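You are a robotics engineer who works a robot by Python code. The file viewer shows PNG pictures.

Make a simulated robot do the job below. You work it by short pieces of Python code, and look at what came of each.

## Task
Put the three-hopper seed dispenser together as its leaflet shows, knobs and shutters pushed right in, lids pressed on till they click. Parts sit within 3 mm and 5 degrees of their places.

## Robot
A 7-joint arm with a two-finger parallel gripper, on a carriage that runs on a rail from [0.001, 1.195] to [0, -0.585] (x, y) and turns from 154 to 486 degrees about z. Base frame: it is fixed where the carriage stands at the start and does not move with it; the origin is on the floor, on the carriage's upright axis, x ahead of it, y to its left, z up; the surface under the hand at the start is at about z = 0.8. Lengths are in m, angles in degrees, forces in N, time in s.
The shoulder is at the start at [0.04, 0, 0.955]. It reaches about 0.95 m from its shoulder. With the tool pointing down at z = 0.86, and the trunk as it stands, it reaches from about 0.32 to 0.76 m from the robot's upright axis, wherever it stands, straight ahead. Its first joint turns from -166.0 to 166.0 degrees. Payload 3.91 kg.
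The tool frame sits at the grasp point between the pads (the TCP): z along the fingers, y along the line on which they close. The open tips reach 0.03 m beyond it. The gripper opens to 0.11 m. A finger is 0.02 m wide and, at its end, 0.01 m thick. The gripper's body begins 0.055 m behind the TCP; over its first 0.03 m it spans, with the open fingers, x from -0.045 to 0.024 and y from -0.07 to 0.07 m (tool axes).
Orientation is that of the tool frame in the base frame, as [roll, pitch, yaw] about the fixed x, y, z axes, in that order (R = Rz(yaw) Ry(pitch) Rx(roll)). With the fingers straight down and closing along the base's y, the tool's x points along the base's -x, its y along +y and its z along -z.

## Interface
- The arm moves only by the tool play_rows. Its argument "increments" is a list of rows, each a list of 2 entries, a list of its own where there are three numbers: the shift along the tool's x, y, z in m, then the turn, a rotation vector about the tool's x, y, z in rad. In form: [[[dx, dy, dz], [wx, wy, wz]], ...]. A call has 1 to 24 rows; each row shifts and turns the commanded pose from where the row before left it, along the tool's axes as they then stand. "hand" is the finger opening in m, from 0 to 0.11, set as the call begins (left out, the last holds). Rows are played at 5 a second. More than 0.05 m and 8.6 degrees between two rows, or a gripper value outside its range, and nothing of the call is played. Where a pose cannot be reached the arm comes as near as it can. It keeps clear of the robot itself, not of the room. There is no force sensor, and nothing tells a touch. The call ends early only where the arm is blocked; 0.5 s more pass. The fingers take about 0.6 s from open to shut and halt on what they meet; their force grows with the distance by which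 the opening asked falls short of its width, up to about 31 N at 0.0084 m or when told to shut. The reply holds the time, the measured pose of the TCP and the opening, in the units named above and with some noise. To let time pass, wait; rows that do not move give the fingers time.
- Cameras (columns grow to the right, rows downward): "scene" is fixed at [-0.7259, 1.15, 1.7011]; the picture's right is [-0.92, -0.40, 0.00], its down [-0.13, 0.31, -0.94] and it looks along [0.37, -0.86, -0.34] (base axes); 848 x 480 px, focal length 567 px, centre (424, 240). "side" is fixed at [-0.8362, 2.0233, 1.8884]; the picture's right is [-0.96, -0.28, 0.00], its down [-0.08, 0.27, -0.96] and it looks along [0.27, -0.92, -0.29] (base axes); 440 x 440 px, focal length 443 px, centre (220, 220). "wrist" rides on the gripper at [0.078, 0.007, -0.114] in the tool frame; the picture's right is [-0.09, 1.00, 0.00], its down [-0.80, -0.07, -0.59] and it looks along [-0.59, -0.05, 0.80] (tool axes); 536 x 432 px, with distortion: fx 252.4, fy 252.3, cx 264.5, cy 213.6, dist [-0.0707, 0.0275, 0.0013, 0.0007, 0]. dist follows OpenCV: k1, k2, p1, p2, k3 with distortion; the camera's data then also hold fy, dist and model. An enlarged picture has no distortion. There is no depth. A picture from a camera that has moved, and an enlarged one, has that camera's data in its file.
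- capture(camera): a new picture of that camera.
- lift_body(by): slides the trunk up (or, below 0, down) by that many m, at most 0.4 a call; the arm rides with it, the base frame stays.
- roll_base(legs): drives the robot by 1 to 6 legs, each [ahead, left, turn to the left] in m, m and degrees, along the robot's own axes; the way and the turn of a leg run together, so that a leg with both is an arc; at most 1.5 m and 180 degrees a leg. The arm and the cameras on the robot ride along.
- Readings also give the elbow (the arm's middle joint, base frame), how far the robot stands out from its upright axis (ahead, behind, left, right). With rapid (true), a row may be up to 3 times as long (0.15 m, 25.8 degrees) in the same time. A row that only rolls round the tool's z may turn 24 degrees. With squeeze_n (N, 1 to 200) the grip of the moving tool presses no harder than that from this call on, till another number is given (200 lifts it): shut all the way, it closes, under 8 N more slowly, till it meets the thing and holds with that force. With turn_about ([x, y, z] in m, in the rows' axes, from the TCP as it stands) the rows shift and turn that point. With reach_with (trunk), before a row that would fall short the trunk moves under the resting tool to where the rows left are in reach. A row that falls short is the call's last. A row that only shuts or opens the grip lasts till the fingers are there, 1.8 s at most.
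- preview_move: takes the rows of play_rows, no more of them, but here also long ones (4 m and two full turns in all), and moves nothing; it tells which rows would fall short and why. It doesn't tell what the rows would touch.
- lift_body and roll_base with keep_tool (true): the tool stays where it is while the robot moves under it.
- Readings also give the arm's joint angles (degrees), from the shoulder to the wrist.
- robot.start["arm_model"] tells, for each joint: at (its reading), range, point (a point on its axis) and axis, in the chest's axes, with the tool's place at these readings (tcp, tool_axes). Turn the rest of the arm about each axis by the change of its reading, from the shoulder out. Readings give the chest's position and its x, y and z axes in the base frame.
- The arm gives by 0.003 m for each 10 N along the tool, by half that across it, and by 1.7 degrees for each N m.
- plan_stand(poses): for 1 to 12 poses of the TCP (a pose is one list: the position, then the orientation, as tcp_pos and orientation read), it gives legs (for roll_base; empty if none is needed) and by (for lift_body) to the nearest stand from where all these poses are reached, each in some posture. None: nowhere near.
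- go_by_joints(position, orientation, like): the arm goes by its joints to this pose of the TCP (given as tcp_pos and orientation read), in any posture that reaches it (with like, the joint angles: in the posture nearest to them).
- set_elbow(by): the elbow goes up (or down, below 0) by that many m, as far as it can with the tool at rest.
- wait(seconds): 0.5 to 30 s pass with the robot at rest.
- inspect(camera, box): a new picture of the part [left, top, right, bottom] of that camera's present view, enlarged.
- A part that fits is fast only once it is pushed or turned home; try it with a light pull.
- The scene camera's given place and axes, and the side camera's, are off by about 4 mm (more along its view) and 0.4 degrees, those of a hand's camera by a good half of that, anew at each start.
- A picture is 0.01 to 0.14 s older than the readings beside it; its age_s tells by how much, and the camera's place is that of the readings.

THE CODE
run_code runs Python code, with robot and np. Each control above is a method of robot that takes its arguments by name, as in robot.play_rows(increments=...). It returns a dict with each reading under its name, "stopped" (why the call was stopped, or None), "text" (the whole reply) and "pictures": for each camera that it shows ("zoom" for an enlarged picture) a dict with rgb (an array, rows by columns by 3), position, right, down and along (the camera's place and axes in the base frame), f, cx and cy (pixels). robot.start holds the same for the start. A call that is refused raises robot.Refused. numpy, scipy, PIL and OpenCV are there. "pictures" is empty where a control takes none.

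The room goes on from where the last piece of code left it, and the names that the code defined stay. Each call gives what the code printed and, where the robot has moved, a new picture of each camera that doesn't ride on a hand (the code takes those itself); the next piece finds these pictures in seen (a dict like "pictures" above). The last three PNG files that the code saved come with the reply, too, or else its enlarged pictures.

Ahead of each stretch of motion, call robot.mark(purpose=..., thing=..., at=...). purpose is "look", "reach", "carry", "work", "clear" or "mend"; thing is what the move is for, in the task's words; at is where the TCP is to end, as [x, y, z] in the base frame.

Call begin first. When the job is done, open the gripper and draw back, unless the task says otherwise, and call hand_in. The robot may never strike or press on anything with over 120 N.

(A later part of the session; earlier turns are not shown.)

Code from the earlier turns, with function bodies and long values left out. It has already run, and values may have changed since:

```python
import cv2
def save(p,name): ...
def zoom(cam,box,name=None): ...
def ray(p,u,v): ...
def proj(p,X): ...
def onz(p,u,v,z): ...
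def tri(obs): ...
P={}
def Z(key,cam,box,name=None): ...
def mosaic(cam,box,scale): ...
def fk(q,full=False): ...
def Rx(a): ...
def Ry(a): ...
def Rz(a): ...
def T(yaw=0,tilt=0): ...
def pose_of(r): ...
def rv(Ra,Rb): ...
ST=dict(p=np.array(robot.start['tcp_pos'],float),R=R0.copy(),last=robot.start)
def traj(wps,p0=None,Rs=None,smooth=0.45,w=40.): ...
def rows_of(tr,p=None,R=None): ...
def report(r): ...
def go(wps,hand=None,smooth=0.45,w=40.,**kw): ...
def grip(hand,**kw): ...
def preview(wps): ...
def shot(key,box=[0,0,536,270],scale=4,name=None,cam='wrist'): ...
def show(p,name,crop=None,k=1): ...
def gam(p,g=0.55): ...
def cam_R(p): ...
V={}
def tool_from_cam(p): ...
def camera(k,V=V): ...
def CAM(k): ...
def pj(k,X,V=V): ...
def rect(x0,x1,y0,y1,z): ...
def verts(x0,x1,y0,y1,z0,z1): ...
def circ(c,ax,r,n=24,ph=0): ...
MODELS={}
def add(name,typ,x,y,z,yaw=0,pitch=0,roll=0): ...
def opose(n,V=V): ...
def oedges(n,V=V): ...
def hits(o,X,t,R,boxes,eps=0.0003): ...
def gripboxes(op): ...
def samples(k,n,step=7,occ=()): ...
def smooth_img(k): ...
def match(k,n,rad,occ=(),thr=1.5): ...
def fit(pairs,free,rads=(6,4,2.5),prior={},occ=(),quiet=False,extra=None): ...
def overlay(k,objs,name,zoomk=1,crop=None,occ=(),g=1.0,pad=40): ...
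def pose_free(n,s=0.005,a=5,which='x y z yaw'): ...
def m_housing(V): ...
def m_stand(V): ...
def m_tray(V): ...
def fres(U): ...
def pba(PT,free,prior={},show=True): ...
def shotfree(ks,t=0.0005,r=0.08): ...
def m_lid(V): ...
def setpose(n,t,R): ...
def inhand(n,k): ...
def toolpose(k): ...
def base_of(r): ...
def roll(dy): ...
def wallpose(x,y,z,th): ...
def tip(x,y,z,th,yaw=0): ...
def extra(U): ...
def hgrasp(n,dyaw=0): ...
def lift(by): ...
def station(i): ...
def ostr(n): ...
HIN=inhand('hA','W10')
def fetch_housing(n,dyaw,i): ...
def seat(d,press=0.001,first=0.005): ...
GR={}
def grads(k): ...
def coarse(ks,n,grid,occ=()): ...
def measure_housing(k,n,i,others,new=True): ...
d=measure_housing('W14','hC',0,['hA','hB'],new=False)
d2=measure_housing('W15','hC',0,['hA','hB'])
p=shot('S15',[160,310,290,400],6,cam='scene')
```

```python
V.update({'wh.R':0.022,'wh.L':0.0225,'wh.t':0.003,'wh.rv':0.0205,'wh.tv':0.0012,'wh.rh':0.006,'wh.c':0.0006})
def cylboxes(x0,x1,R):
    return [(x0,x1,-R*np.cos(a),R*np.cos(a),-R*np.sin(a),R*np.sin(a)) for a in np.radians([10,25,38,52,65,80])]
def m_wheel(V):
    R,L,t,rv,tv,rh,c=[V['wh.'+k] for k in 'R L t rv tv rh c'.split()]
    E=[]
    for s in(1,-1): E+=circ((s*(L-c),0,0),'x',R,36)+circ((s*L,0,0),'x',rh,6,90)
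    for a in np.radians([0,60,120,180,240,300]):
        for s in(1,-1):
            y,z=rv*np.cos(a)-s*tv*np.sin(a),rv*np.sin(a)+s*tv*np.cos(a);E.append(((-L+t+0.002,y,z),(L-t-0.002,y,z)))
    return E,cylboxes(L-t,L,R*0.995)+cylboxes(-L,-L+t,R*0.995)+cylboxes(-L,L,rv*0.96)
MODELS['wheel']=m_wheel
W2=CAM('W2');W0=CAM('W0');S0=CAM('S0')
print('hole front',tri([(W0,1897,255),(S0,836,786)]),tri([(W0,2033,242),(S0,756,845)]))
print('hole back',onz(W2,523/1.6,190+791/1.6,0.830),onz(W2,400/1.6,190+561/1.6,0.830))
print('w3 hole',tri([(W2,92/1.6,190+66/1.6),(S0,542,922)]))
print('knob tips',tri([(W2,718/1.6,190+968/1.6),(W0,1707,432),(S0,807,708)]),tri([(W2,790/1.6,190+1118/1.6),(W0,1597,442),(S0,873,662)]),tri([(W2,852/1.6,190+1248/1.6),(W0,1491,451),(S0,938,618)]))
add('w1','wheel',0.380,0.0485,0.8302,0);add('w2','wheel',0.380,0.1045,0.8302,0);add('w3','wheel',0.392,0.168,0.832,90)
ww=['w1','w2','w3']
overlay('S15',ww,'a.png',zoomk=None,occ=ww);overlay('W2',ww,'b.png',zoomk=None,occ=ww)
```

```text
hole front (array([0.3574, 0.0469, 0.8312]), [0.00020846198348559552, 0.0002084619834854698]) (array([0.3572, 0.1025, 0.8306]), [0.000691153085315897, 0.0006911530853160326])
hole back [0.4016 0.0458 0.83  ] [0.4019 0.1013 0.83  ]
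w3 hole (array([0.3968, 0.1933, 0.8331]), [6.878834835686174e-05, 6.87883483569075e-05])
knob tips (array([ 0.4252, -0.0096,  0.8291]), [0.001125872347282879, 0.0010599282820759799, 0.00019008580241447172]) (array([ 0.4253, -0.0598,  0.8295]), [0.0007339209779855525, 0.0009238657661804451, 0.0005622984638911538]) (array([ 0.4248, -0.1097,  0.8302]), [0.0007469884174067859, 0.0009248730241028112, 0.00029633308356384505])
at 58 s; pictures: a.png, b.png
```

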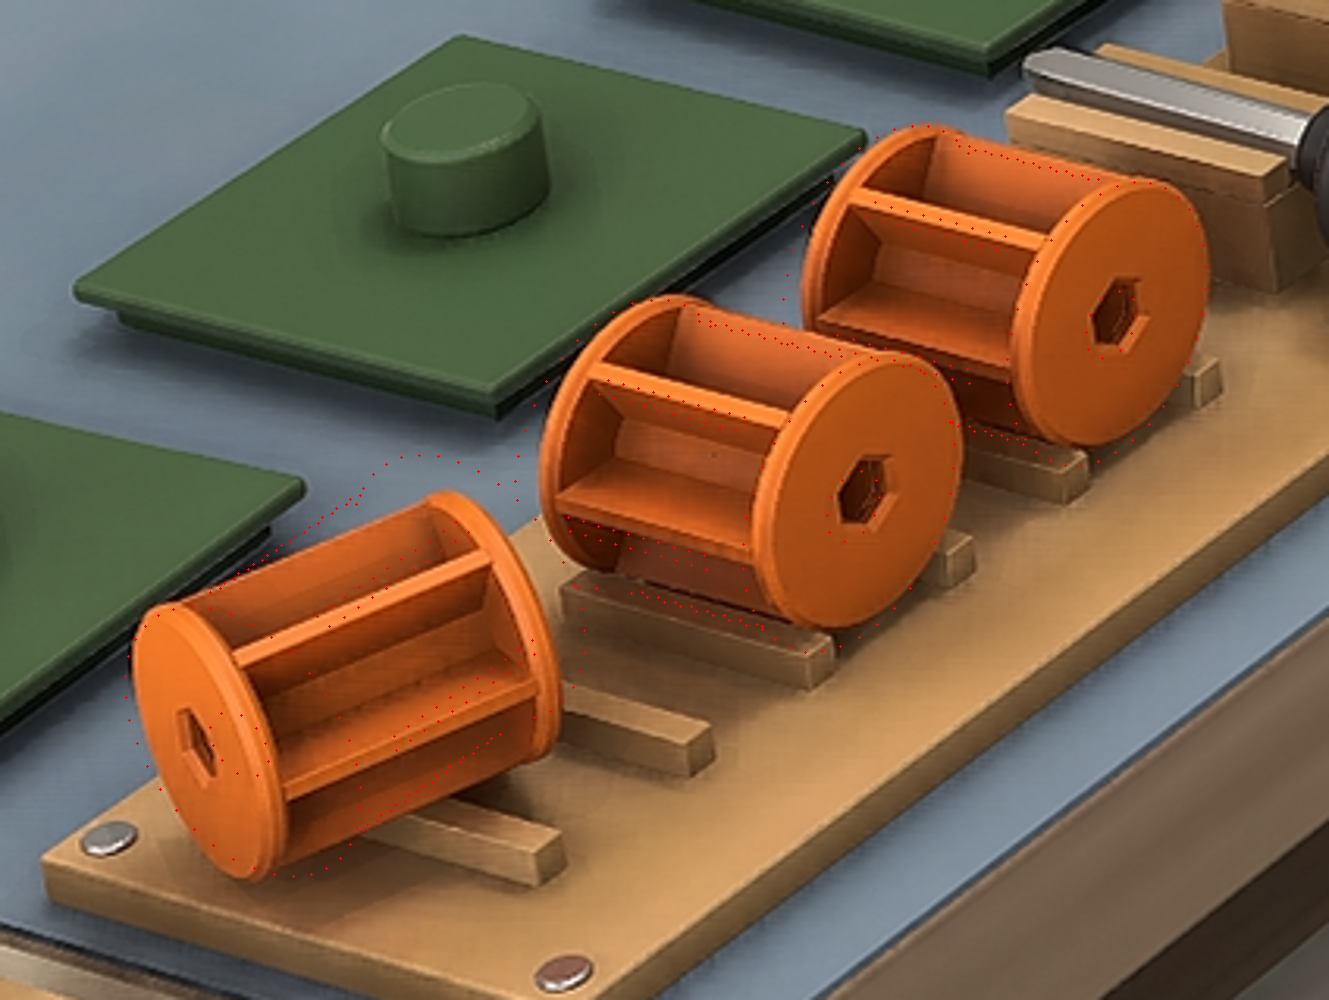

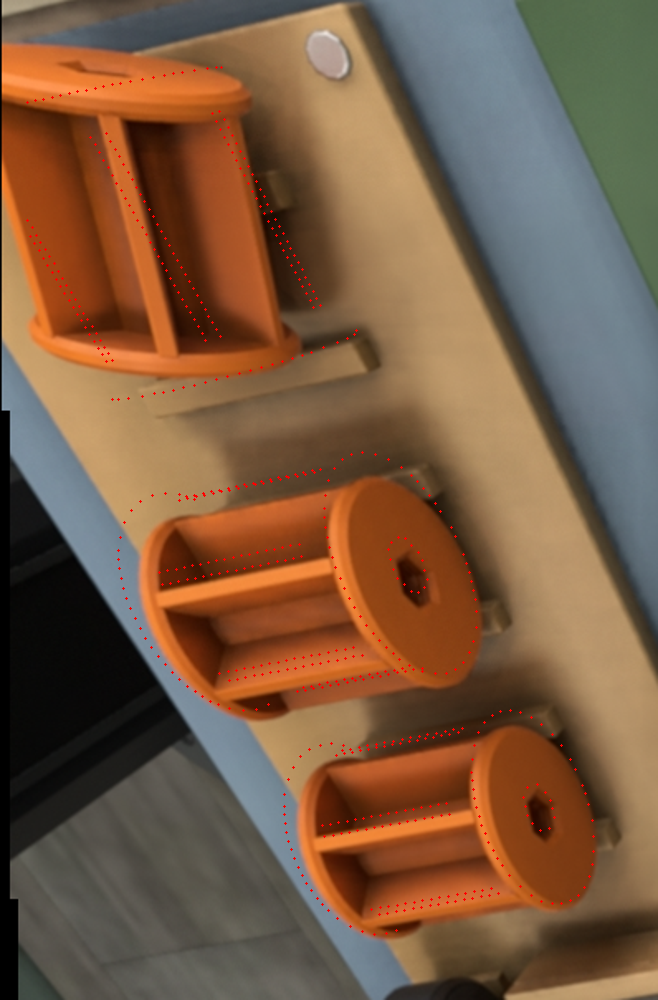

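```python
V.update({'wh.R':0.021,'wh.L':0.022,'wh.rv':0.0195})
add('w1','wheel',0.3795,0.0463,0.8305,0);add('w2','wheel',0.3795,0.102,0.8305,0);add('w3','wheel',0.3922,0.1718,0.832,78)
f={**pose_free('w1',0.002,3,'x y z yaw roll'),**pose_free('w2',0.002,3,'x y z yaw roll')};f.update({'wh.'+a:0.001 for a in 'R L rv tv rh'.split()})
fit([(k,n) for k in('W0','W2','S15') for n in('w1','w2')],f,rads=(5,3,2),occ=ww)
coarse(['W2','S15'],'w3',{'w3.yaw':(6,2),'w3.pitch':(6,2),'w3.x':(0.003,0.001),'w3.z':(0.002,0.001)},ww)
fit([(k,'w3') for k in('W2','S15')],pose_free('w3',0.002,4,'x y z yaw pitch roll'),rads=(6,3,2),occ=ww)
overlay('S15',ww,'a.png',zoomk=None,occ=ww);overlay('W2',ww,'b.png',zoomk=None,occ=ww)
```

```text
w1.x=0.3804(0.0001)  w1.y=0.0459(0.0001)  w1.z=0.8304(0.0001)  w1.yaw=0.04(0.26)  w1.roll=-0.34(0.32)  w2.x=0.3804(0.0001)  w2.y=0.1008(0.0001)  w2.z=0.8304(0.0001)  w2.yaw=0.06(0.22)  w2.roll=-0.56(0.28)  wh.R=0.0210(0.0001)  wh.L=0.0220(0.0001)  wh.rv=0.0205(0.0000)  wh.tv=0.0015(0.0001)  wh.rh=0.0054(0.0003)
W0/w1 n=120 med=0.47  W0/w2 n=120 med=0.45  W2/w1 n=121 med=0.40  W2/w2 n=145 med=0.51  S15/w1 n=98 med=0.31  S15/w2 n=112 med=0.33
coarse {'w3.yaw': -6.0, 'w3.pitch': -2.0, 'w3.x': -0.003, 'w3.z': 0.0}
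w3.x=0.3896(0.0001)  w3.y=0.1719(0.0001)  w3.z=0.8317(0.0001)  w3.yaw=69.42(0.22)  w3.pitch=-0.38(0.28)  w3.roll=-0.53(0.33)
W2/w3 n=127 med=0.28  S15/w3 n=129 med=0.29
at 58 s; pictures: a.png, b.png
```

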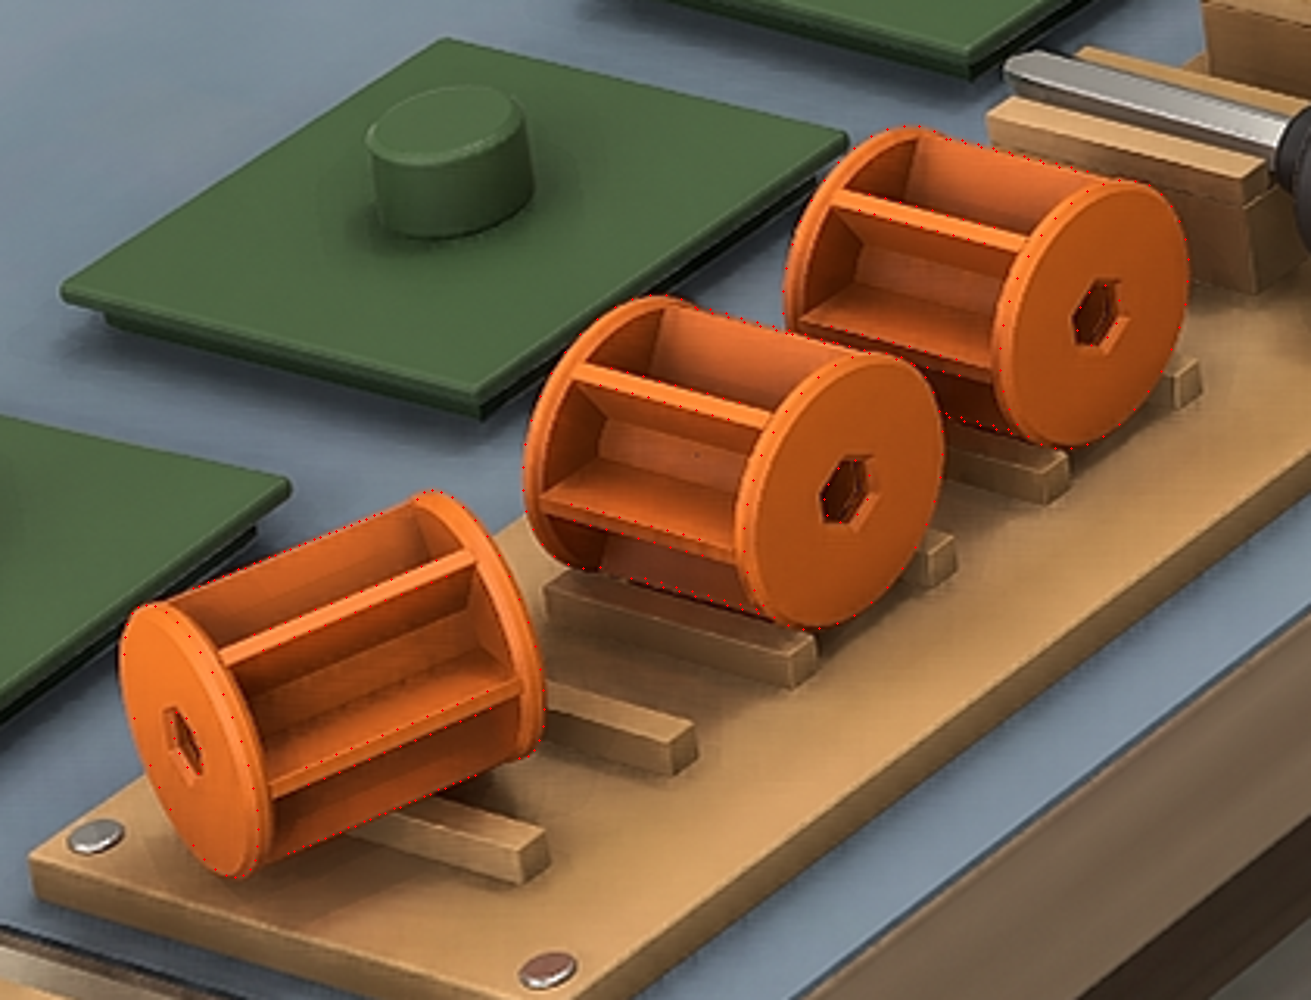

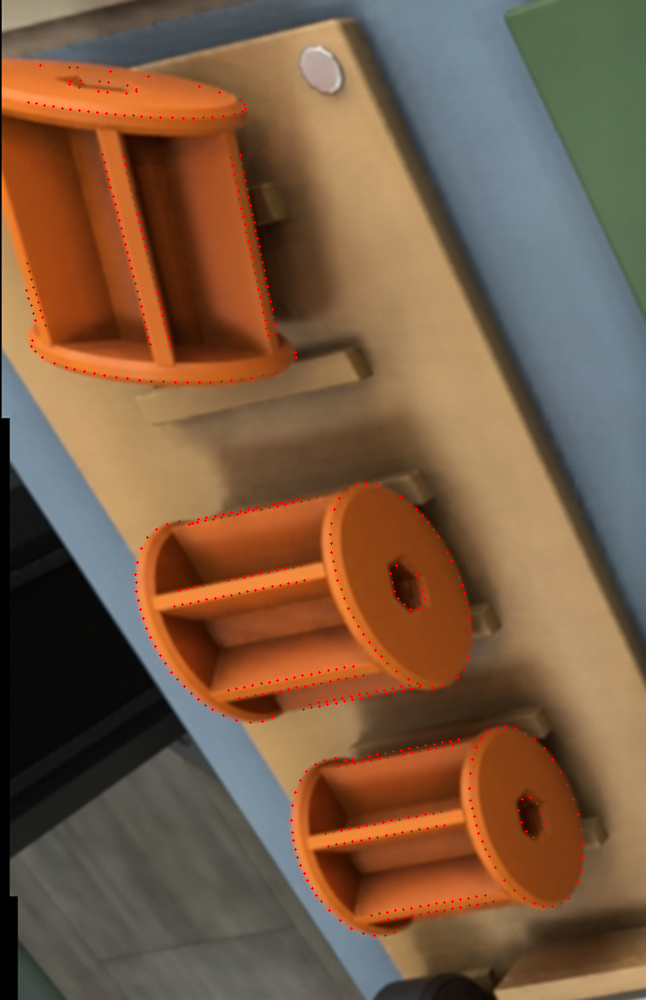

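```python
V['wh.rh']=0.0058
def wgrasp(n): return opose(n)[0]+[0,0,0.0457],T(V[n+'.yaw']-90)
p0=ST['p'].copy();g,Rg=wgrasp('w1')
robot.mark(purpose='clear',thing='housing',at=(p0+[0,0,0.05]).tolist())
grip(0.066)
robot.mark(purpose='reach',thing='wheel',at=g.tolist())
mid=g+(p0-g)*0.15;mid[2]=0.96
go([(p0+[0,0,0.055],None,0.15),(mid,T(-80),0.23),(g+[0,0,0.022],Rg,0.14)])
k='W16';shot(k,[100,0,440,260],3)
fit([(k,'w1'),(k,'w2')],shotfree([k],0.001,0.1),rads=(10,4,2.5),occ=ww);e=toolpose(k)[0]-ST['p'];print('tool',e)
overlay(k,['w1','w2'],'a.png',zoomk=None,occ=ww)
p=Z('s','scene',[205,215,295,275],'b.png')
```

```text
t=58.1 tcp [ 0.6862 -0.3462  0.9652] err mm [ 0.4  0.6 -0. ] rot err [-0.1  0.1 -0.2] open 0.0662 q [4.3, 52.4, 12.3, 70.4, -11.5, 58.4, 9.6] chest [-0.0008, -0.376, 1.1245]  
t=62.1 tcp [0.3817 0.0479 0.8981] err mm [ 1.3  2.  -0. ] rot err [-0.1   0.3  -0.04] open 0.0662 q [-55.5, 45.4, -6.3, 97.4, 7.6, 37.9, 135.2] chest [-0.0007, -0.3759, 1.1244]  
W16.tx=-0.0003(0.0003)  W16.rx=-0.11(0.08)  W16.ty=-0.0008(0.0003)  W16.ry=-0.02(0.09)  W16.tz=0.0013(0.0001)  W16.rz=0.05(0.08)
W16/w1 n=120 med=0.28  W16/w2 n=189 med=0.60
tool [ 0.0012  0.0009 -0.0003]
at 62 s; pictures: scene, side, a.png, b.png
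```

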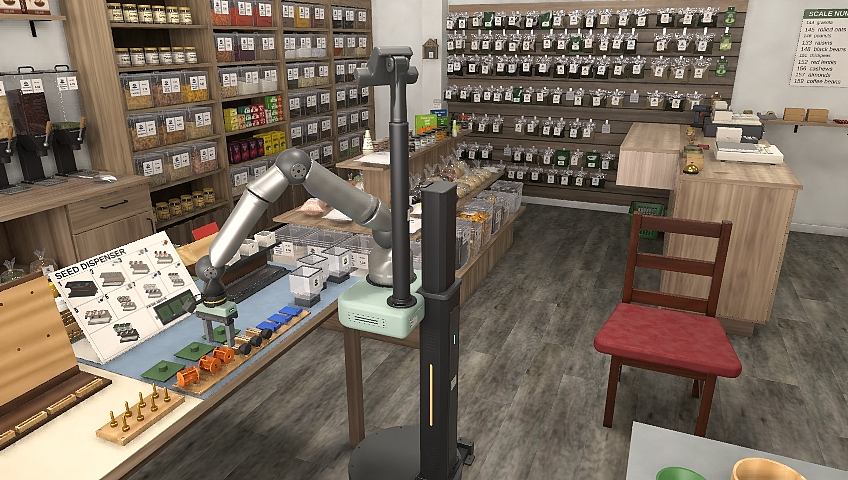

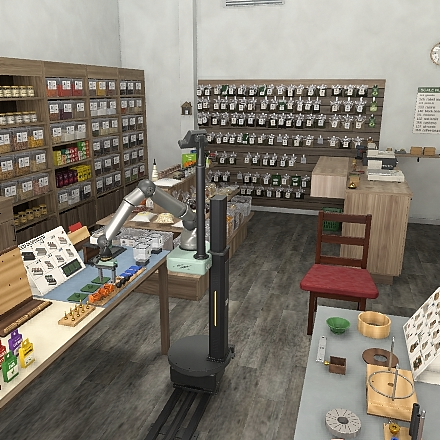

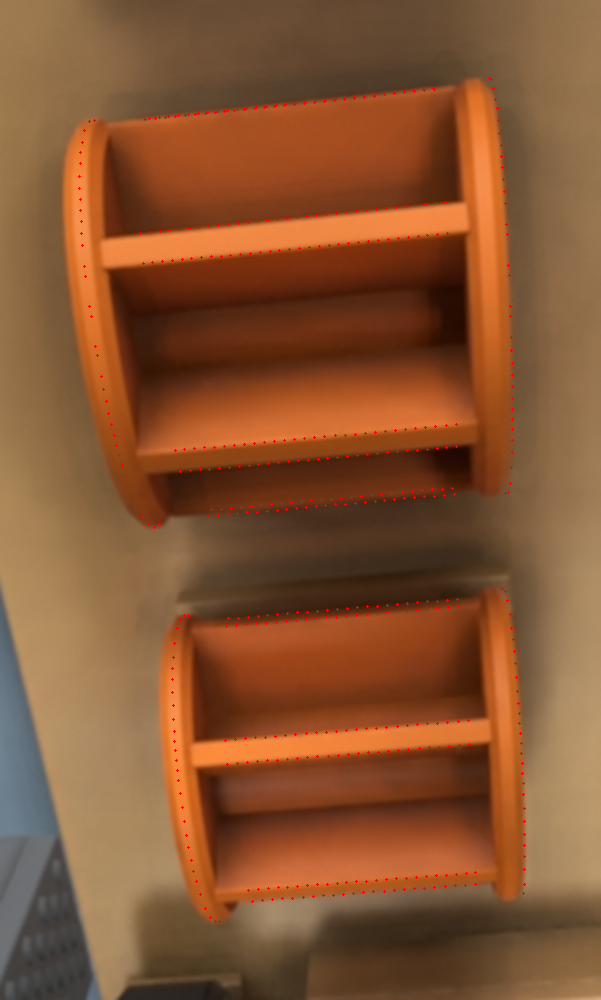

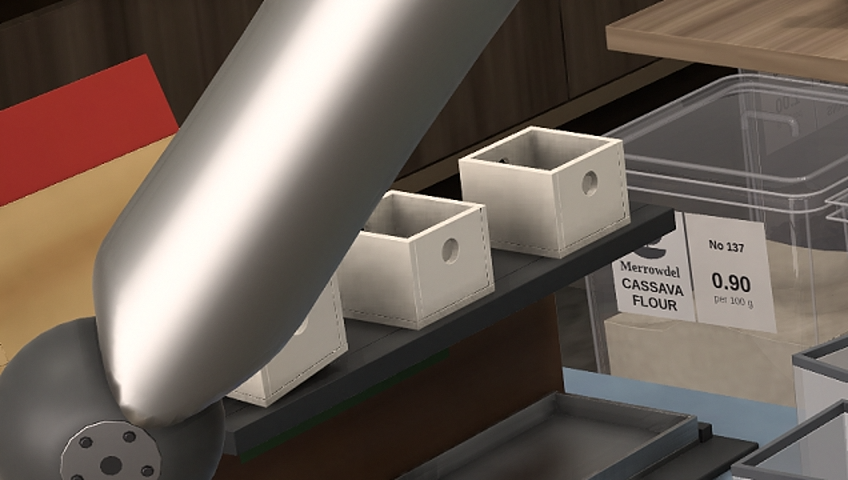

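```python
def m_wheel(V):
    R,L,t,rv,tv,rh,c=[V['wh.'+k] for k in 'R L t rv tv rh c'.split()]
    E=[]
    for s in(1,-1): E+=circ((s*L,0,0),'x',R-c,36)+circ((s*(L-t),0,0),'x',R-c,36)+circ((s*L,0,0),'x',rh,6,90)
    for a in np.radians([0,60,120,180,240,300]):
        for s in(1,-1):
            y,z=rv*np.cos(a)-s*tv*np.sin(a),rv*np.sin(a)+s*tv*np.cos(a);E.append(((-L+t+0.002,y,z),(L-t-0.002,y,z)))
    return E,cylboxes(L-t,L,R*0.99)+cylboxes(-L,-L+t,R*0.99)+cylboxes(-L,L,rv*0.96)
MODELS['wheel']=m_wheel
V.update({'wh.R':0.0213,'wh.L':0.0225,'wh.t':0.004,'wh.c':0.0006,'wh.rv':0.0202})
V['W16.tx']+=0.0006
f={**shotfree([k],0.001,0.1),**{'wh.'+a:0.001 for a in 'R L t rv tv'.split()}}
fit([(k,'w1'),(k,'w2')]+[(kk,n) for kk in('W2','S15') for n in ww],f,rads=(6,3,2),occ=ww);e=toolpose(k)[0]-ST['p'];print('tool',e)
overlay(k,['w1','w2'],'a.png',zoomk=None,occ=ww)
```

```text
W16.tx=0.0007(0.0003)  W16.rx=-0.18(0.08)  W16.ty=-0.0010(0.0003)  W16.ry=-0.08(0.08)  W16.tz=0.0010(0.0002)  W16.rz=0.14(0.07)  wh.R=0.0203(0.0000)  wh.L=0.0225(0.0000)  wh.t=0.0041(0.0000)  wh.rv=0.0205(0.0000)  wh.tv=0.0014(0.0000)
W16/w1 n=160 med=0.23  W16/w2 n=254 med=0.40  W2/w1 n=140 med=0.35  W2/w2 n=173 med=0.41  W2/w3 n=163 med=0.40  S15/w1 n=123 med=0.34  S15/w2 n=140 med=0.39  S15/w3 n=159 med=0.30
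tool [ 0.002   0.001  -0.0001]
at 62 s; pictures: a.png
```

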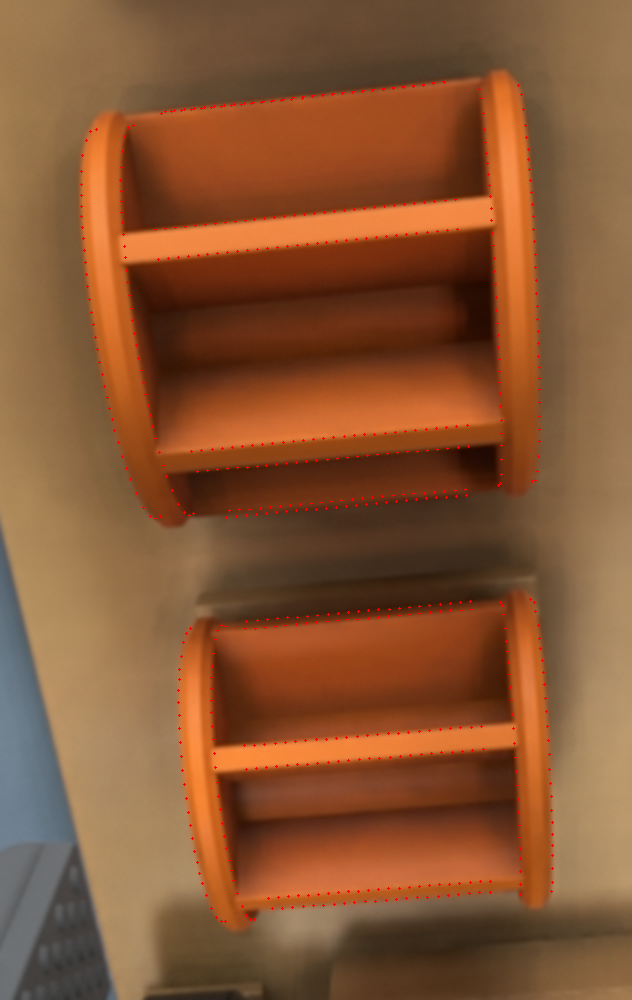

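```python
V['wh.R']=0.021;V['wh.c']=0.0013
WZ=0.0452
def wgrasp(n): return opose(n)[0]+[0,0,WZ],T(V[n+'.yaw']-90)
def axis_pt(h): 
    t,R=opose(h);return t+R@[0,0,V['hs.hz']]
def carry_wheel(n,h,e):
    g,Rg=wgrasp(n)
    go([(g-e+[0,0,0.008],Rg,0.06),(g-e,Rg,0.04)],smooth=0.3)
    r=grip(0.0);assert 0.041<r['opening']<0.047
    tgt=axis_pt(h)+[0,0,WZ]
    robot.mark(purpose='carry',thing='wheel',at=tgt.tolist())
    mid=g+(tgt-g)*0.45;mid[2]=1.055
    go([(g+[0,0,0.05],None,0.13),(mid,T(-90),0.23),(tgt+[-0.01,0.02,0.058],T(-90),0.22),(tgt+[0,0,0.043],T(-90),0.07)])
def measure_wheel(k,n,h,new=True):
    if new: shot(k,[0,20,536,260],3)
    occ=['stand','tray',n,'hA','hB','hC']+[w for w in ww if V[w+'.z']>0.9]
    tt,Rt=toolpose(k);setpose(n,tt+Rt@WIN[0],Rt@WIN[1])
    fit([(k,o) for o in ('stand','hA','hB','hC')],shotfree([k],0.001,0.1),rads=(10,4,2.5),occ=occ);print('tool',toolpose(k)[0]-ST['p'])
    tt,Rt=toolpose(k);setpose(n,tt+Rt@WIN[0],Rt@WIN[1])
    coarse([k],n,{n+'.y':(0.002,0.0004),n+'.z':(0.002,0.0005),n+'.roll':(4,2)},occ)
    fit([(k,n)],{**pose_free(n,0.001,0.5,'x y z yaw pitch'),n+'.roll':3},rads=(5,2.5),occ=occ);print(ostr(n),inhand(n,k)[0])
    overlay(k,['stand',n,'hA','hB','hC'],'a.png',zoomk=None,occ=occ,g=0.7)
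    d=axis_pt(h)-opose(n)[0];print('to go',d);return d
WIN=(np.array([0,0,WZ]),T(-90).T)
add('w1b','wheel',*opose('w1')[0]);add('w2b','wheel',*opose('w2')[0])
carry_wheel('w1','hA',e)
d=measure_wheel('W17','w1','hA')
p=Z('s','scene',[215,200,295,265],'b.png')
```

```text
t=63.2 tcp [0.3796 0.0468 0.8759] err mm [1.3 1.9 0.1] rot err [-0.1   0.3   0.06] open 0.0662 q [-54.7, 47.5, -5.0, 97.6, 6.7, 35.5, 135.9] chest [-0.0007, -0.3759, 1.1244]  
t=64.2 tcp [0.3796 0.0465 0.876 ] err mm [1.3 1.6 0.2] rot err [-0.    0.2   0.06] open 0.0442 q [-54.8, 47.4, -5.1, 97.8, 6.7, 35.2, 135.9] chest [-0.0006, -0.376, 1.1244]  
t=68.9 tcp [ 0.6846 -0.5527  1.0452] err mm [-0.3  2.2 -2.1] rot err [-0.   0.1  0.2] open 0.0442 q [9.7, 51.1, -12.0, 59.2, 9.9, 70.7, 69.4] chest [-0.0006, -0.376, 1.1247]  
W17.tx=0.0006(0.0002)  W17.rx=-0.07(0.07)  W17.ty=0.0002(0.0003)  W17.ry=0.09(0.04)  W17.tz=-0.0001(0.0002)  W17.rz=-0.04(0.05)
W17/stand n=66 med=0.46  W17/hA n=116 med=0.35  W17/hB n=102 med=0.41
tool [ 0.0002  0.0015 -0.0011]
coarse {'w1.y': 0.0004, 'w1.z': -0.0015, 'w1.roll': 0.0}
w1.x=0.6849(0.0001)  w1.y=-0.5529(0.0001)  w1.z=0.9998(0.0003)  w1.yaw=0.06(0.25)  w1.pitch=0.06(0.37)  w1.roll=0.21(0.33)
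W17/w1 n=166 med=0.28
w1: 0.6849 -0.5529 0.9998  r0.21 p0.06 y0.06 [ 0.0006 -0.      0.0464]
to go [-0.0001 -0.002  -0.0407]
at 69 s; pictures: scene, side, a.png, b.png
```

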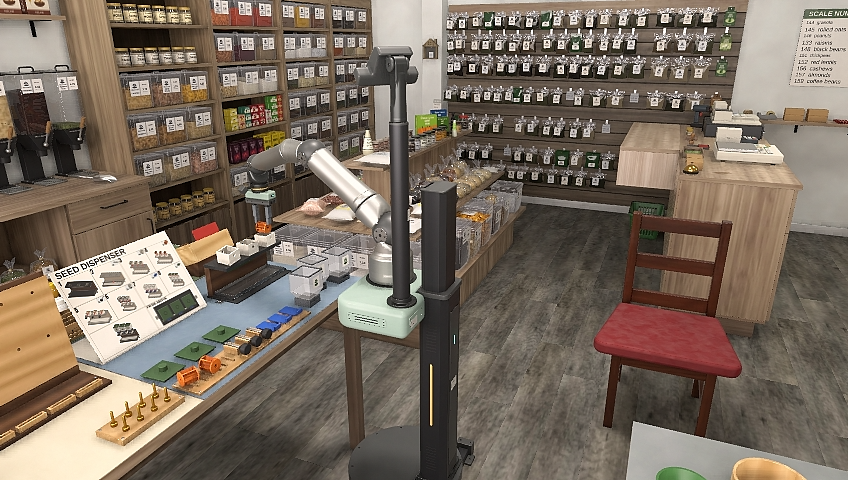

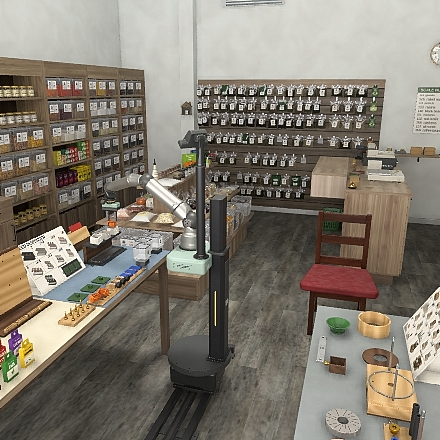

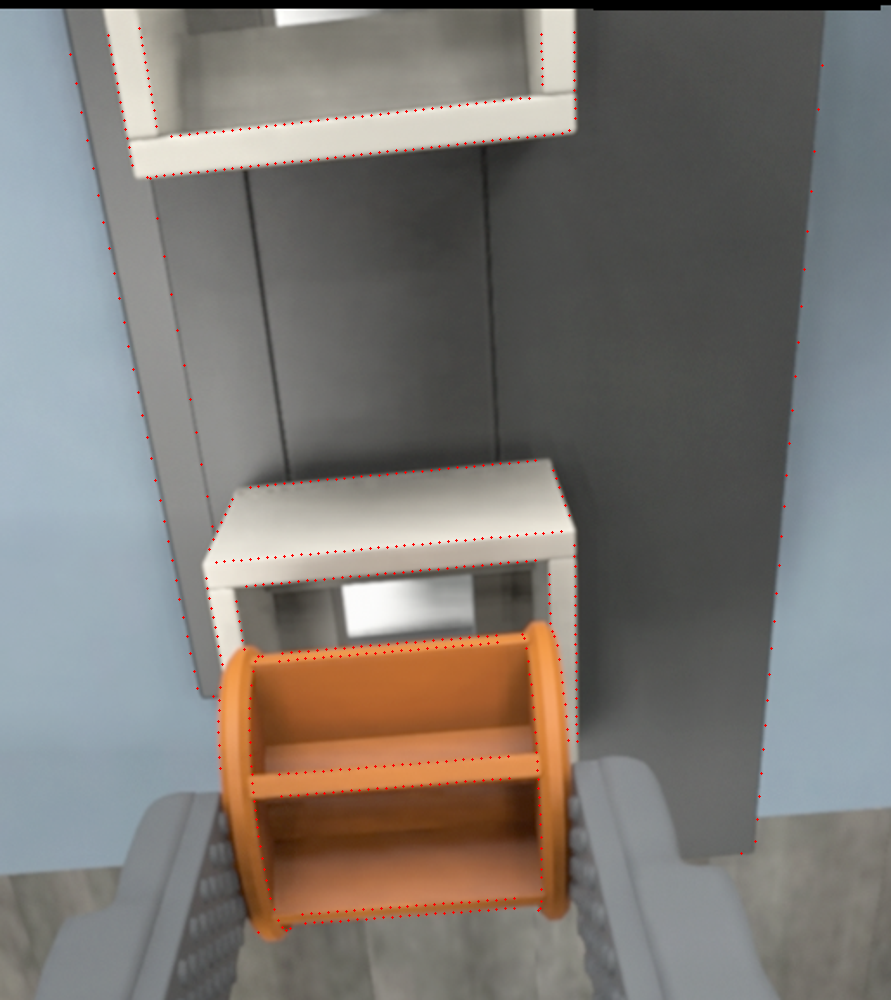

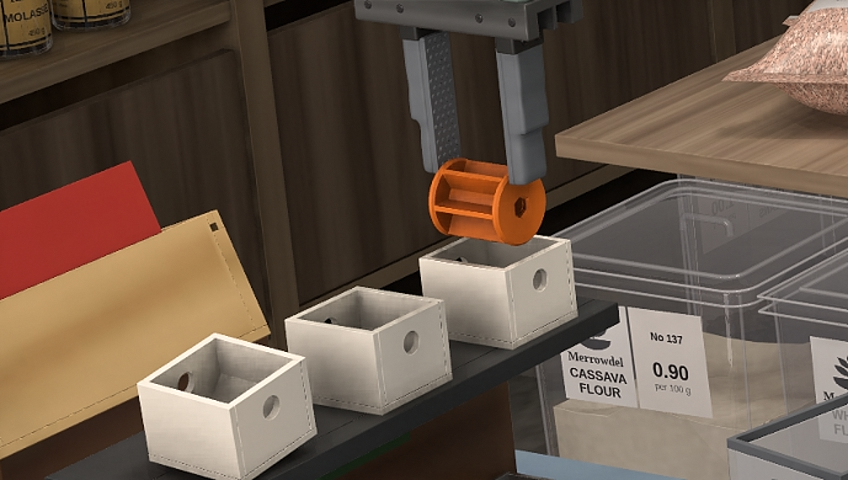

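```python
shot('S17',[205,205,295,280],6,cam='scene')
occ=['stand','hA','hB','hC','w1']
overlay('S17',['hA','hB','hC'],'a.png',zoomk=None,occ=occ,g=0.8,pad=50)
p=Z('d','side',[80,205,130,255],'b.png')
```

```text
at 69 s; pictures: a.png, b.png
```

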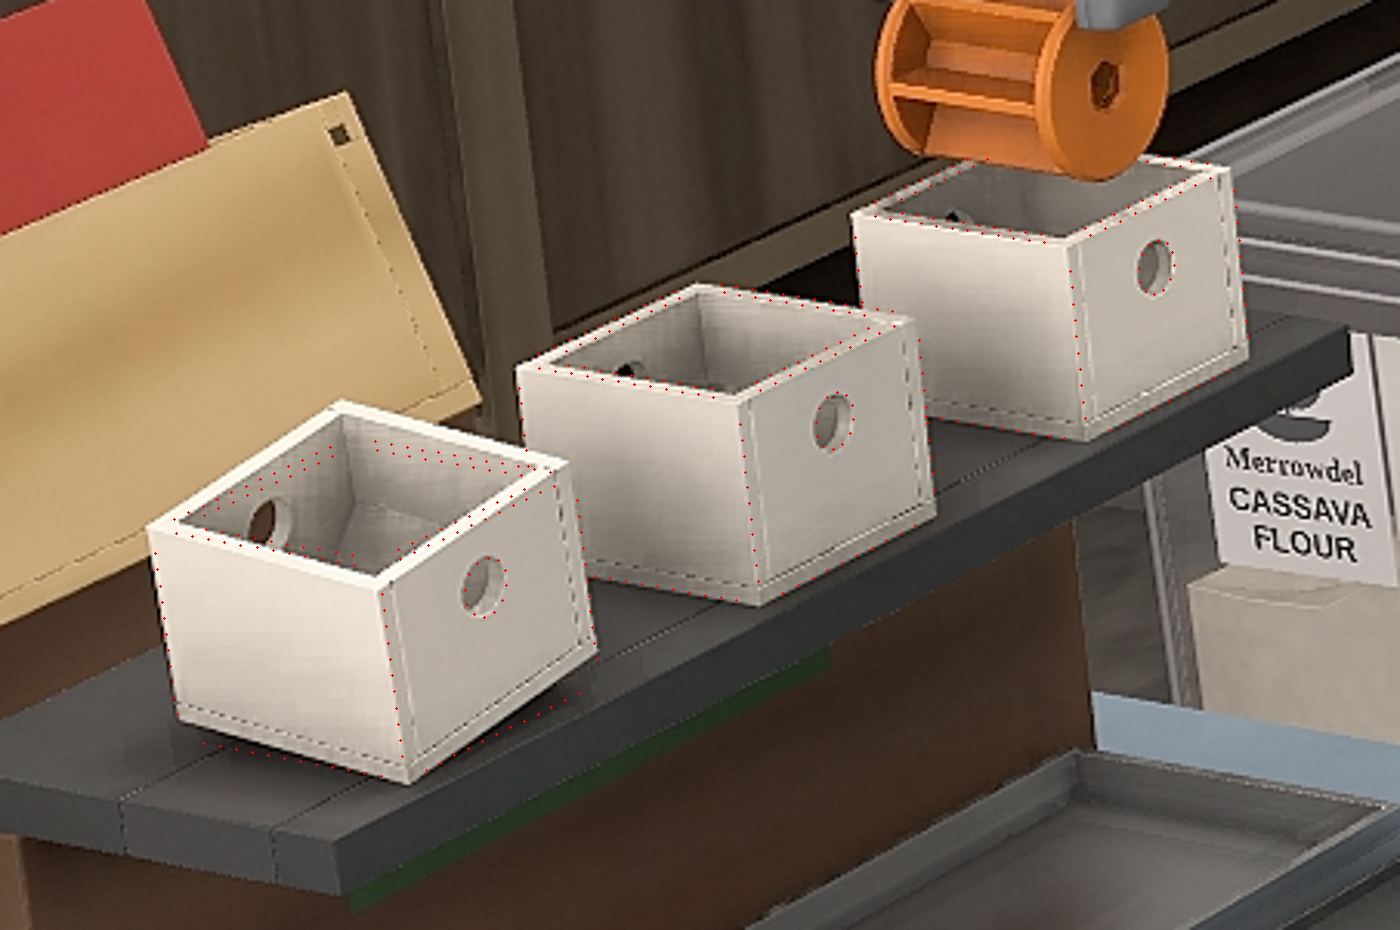

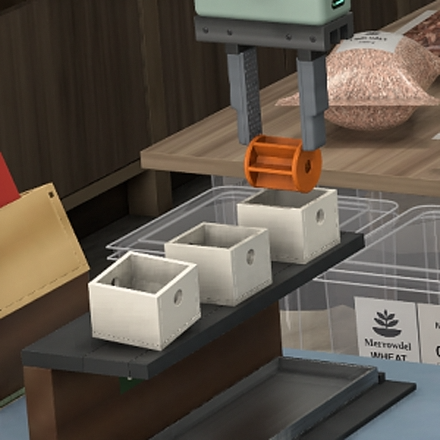

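```python
WIN=inhand('w1','W17')
e=seat(d,press=0.0006,first=0.006)
k='W18';shot(k,[60,20,480,260],3)
occ=['stand','hA','hB','w1']
tt,Rt=toolpose(k);setpose('w1',tt+Rt@WIN[0],Rt@WIN[1])
fit([(k,o) for o in ('stand','hA','hB')],shotfree([k],0.001,0.1),rads=(10,4,2.5),occ=occ);print('tool',toolpose(k)[0]-ST['p'])
tt,Rt=toolpose(k);setpose('w1',tt+Rt@WIN[0],Rt@WIN[1])
fit([(k,'w1')],{**pose_free('w1',0.001,0.5,'x y z yaw pitch'),'w1.roll':3},rads=(5,2.5),occ=occ);print(ostr('w1'),inhand('w1',k)[0],axis_pt('hA'))
overlay(k,['stand','w1','hA','hB'],'a.png',zoomk=None,occ=occ,g=0.7)
V['hC.z']=0.915;V['hC.roll']=-5;V['hC.pitch']=-4;V['hC.y']=-0.3475;V['hC.x']=0.686
coarse(['S17'],'hC',{'hC.z':(0.002,0.001),'hC.roll':(3,1),'hC.pitch':(3,1),'hC.x':(0.002,0.001)},['hC'])
fit([('S17','hC')],{**pose_free('hC',0.001,2,'x y z yaw pitch roll')},rads=(5,2.5),occ=['hC']);print(ostr('hC'))
overlay('S17',['hC'],'b.png',zoomk=None,occ=['hC'],g=0.8,pad=50)
```

```text
t=71.1 tcp [ 0.6855 -0.5555  1.0053] err mm [ 0.7  1.5 -0.7] rot err [-0.   0.1  0.2] open 0.0442 q [9.9, 53.6, -11.7, 61.2, 10.3, 66.3, 68.9] chest [-0.0007, -0.3759, 1.1247]  
W18.tx=0.0008(0.0001)  W18.rx=0.02(0.07)  W18.ty=-0.0004(0.0002)  W18.ry=0.12(0.04)  W18.tz=0.0014(0.0001)  W18.rz=-0.09(0.04)
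W18/stand n=62 med=0.68  W18/hA n=192 med=0.26  W18/hB n=115 med=0.39
tool [ 0.0008  0.0009 -0.0006]
w1.x=0.6856(0.0001)  w1.y=-0.5553(0.0003)  w1.z=0.9594(0.0003)  w1.yaw=0.13(0.26)  w1.pitch=-0.02(0.39)  w1.roll=-0.06(0.45)
W18/w1 n=126 med=0.24
w1: 0.6856 -0.5553 0.9594  r-0.06 p-0.02 y0.13 [0.0008 0.     0.046 ] [ 0.6849 -0.5549  0.9591]
coarse {'hC.z': 0.002, 'hC.roll': -2.0, 'hC.pitch': -1.0, 'hC.x': 0.0}
hC.x=0.6859(0.0007)  hC.y=-0.3480(0.0007)  hC.z=0.9176(0.0004)  hC.yaw=0.50(0.44)  hC.pitch=-5.21(0.34)  hC.roll=-7.95(0.35)
S17/hC n=119 med=0.13
hC: 0.6859 -0.3480 0.9176  r-7.95 p-5.21 y0.50
at 71 s; pictures: scene, side, a.png, b.png
```

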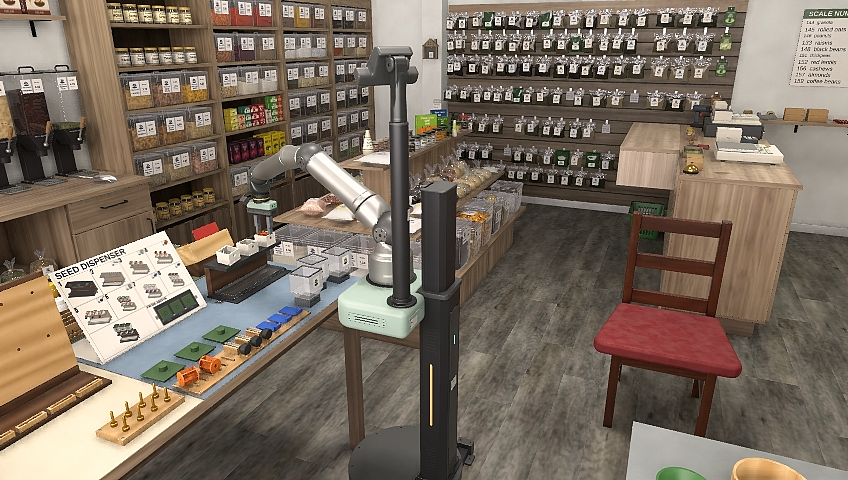

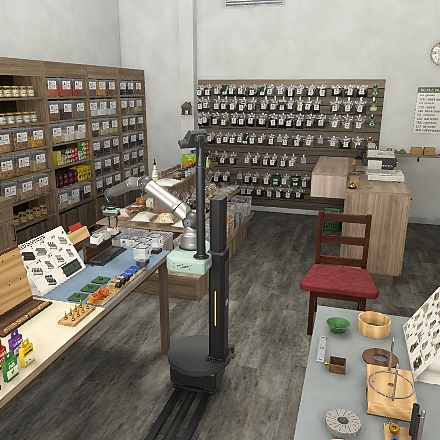

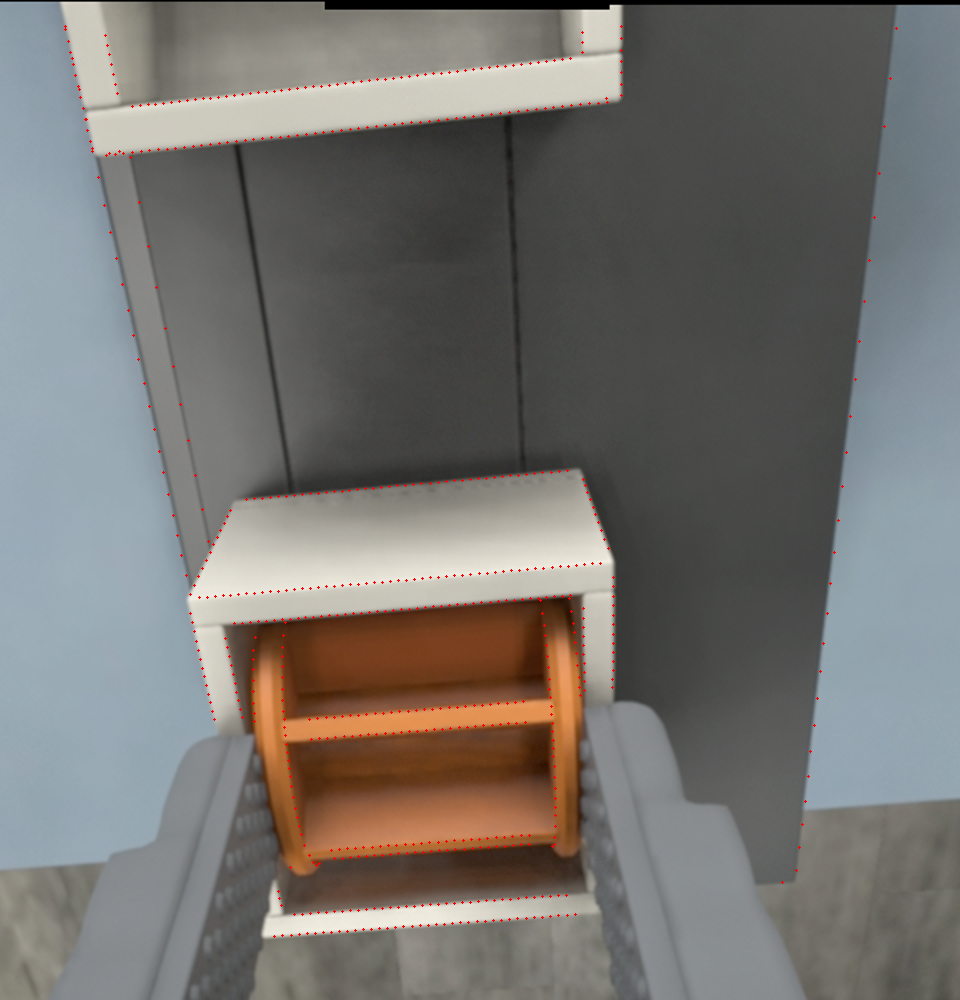

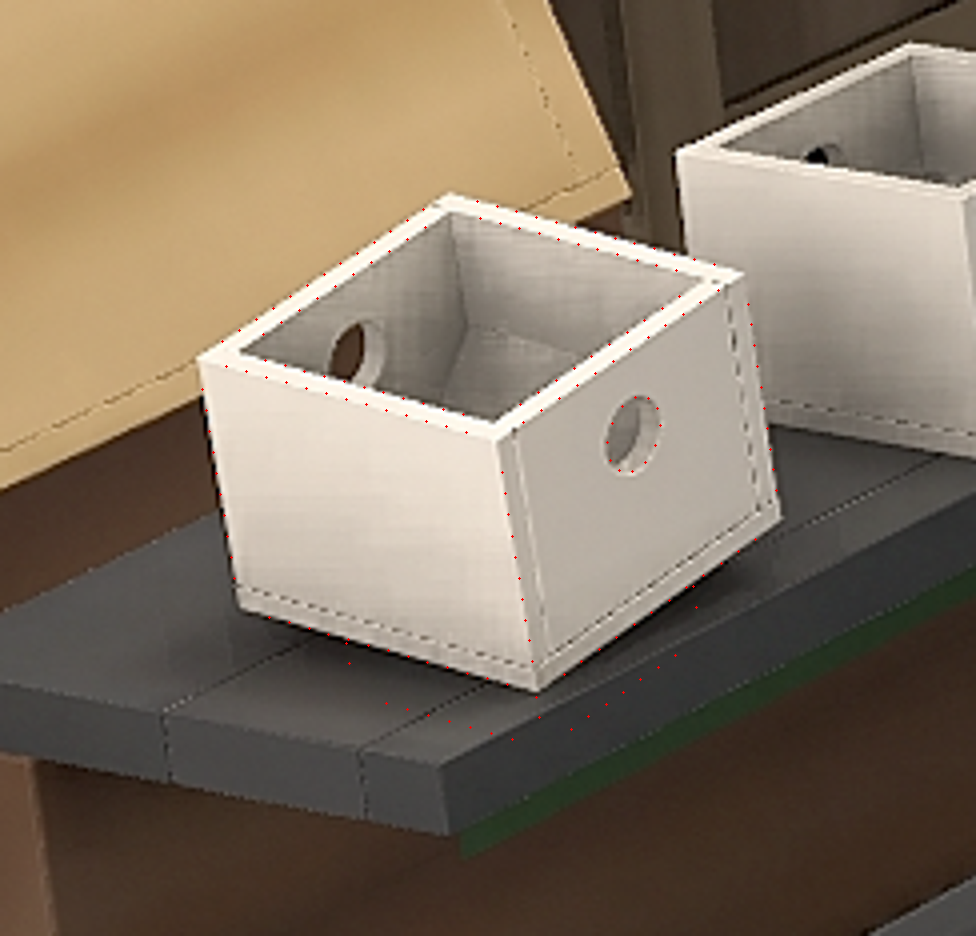

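```python
t,R=opose('hC');c=t+R@[0.025,-0.025,0.062];c1=station(0)+[0.025,-0.025,0.044];print(c,c1)
p0=ST['p'].copy();e=np.array([0.0008,0.0009,-0.0006])
robot.mark(purpose='clear',thing='wheel',at=(p0+[0,0,0.03]).tolist())
grip(0.052)
off=np.array([-0.031,0,0.0305])-e
robot.mark(purpose='mend',thing='housing',at=(c1+off).tolist())
r=go([(p0+[0,0,0.032],None,0.07),(c+off+[-0.003,0.003,0.018],None,0.2),(c+off+[-0.001,0.001,0.004],None,0.04),(c1+off+[0,0,-0.0015],None,0.018)],smooth=0.35)
shot('S19',[205,205,295,280],6,cam='scene')
add('hC','housing',*(station(0)-[0,0,0.018]+[0,0,0.0003]))
occ=['stand','hA','hB','hC','w1']
overlay('S19',['hA','hB','hC'],'a.png',zoomk=None,occ=occ,g=0.8,pad=50)
```

```text
[ 0.7051 -0.364   0.9845] [ 0.7098 -0.3716  0.9727]
t=71.7 tcp [ 0.6855 -0.5557  1.0052] err mm [ 0.7  1.3 -0.8] rot err [-0.   0.1  0.2] open 0.0522 q [9.9, 53.6, -11.7, 61.1, 10.3, 66.3, 68.9] chest [-0.0007, -0.3759, 1.1247]  
t=75.4 tcp [ 0.679  -0.3712  1.004 ] err mm [1.  1.3 1.7] rot err [ 0.2 -0.1  0.2] open 0.0516 q [-6.9, 48.3, -11.6, 71.7, 10.1, 61.0, 84.2] chest [-0.0011, -0.3758, 1.1248]
at 75 s; pictures: scene, side, a.png
```

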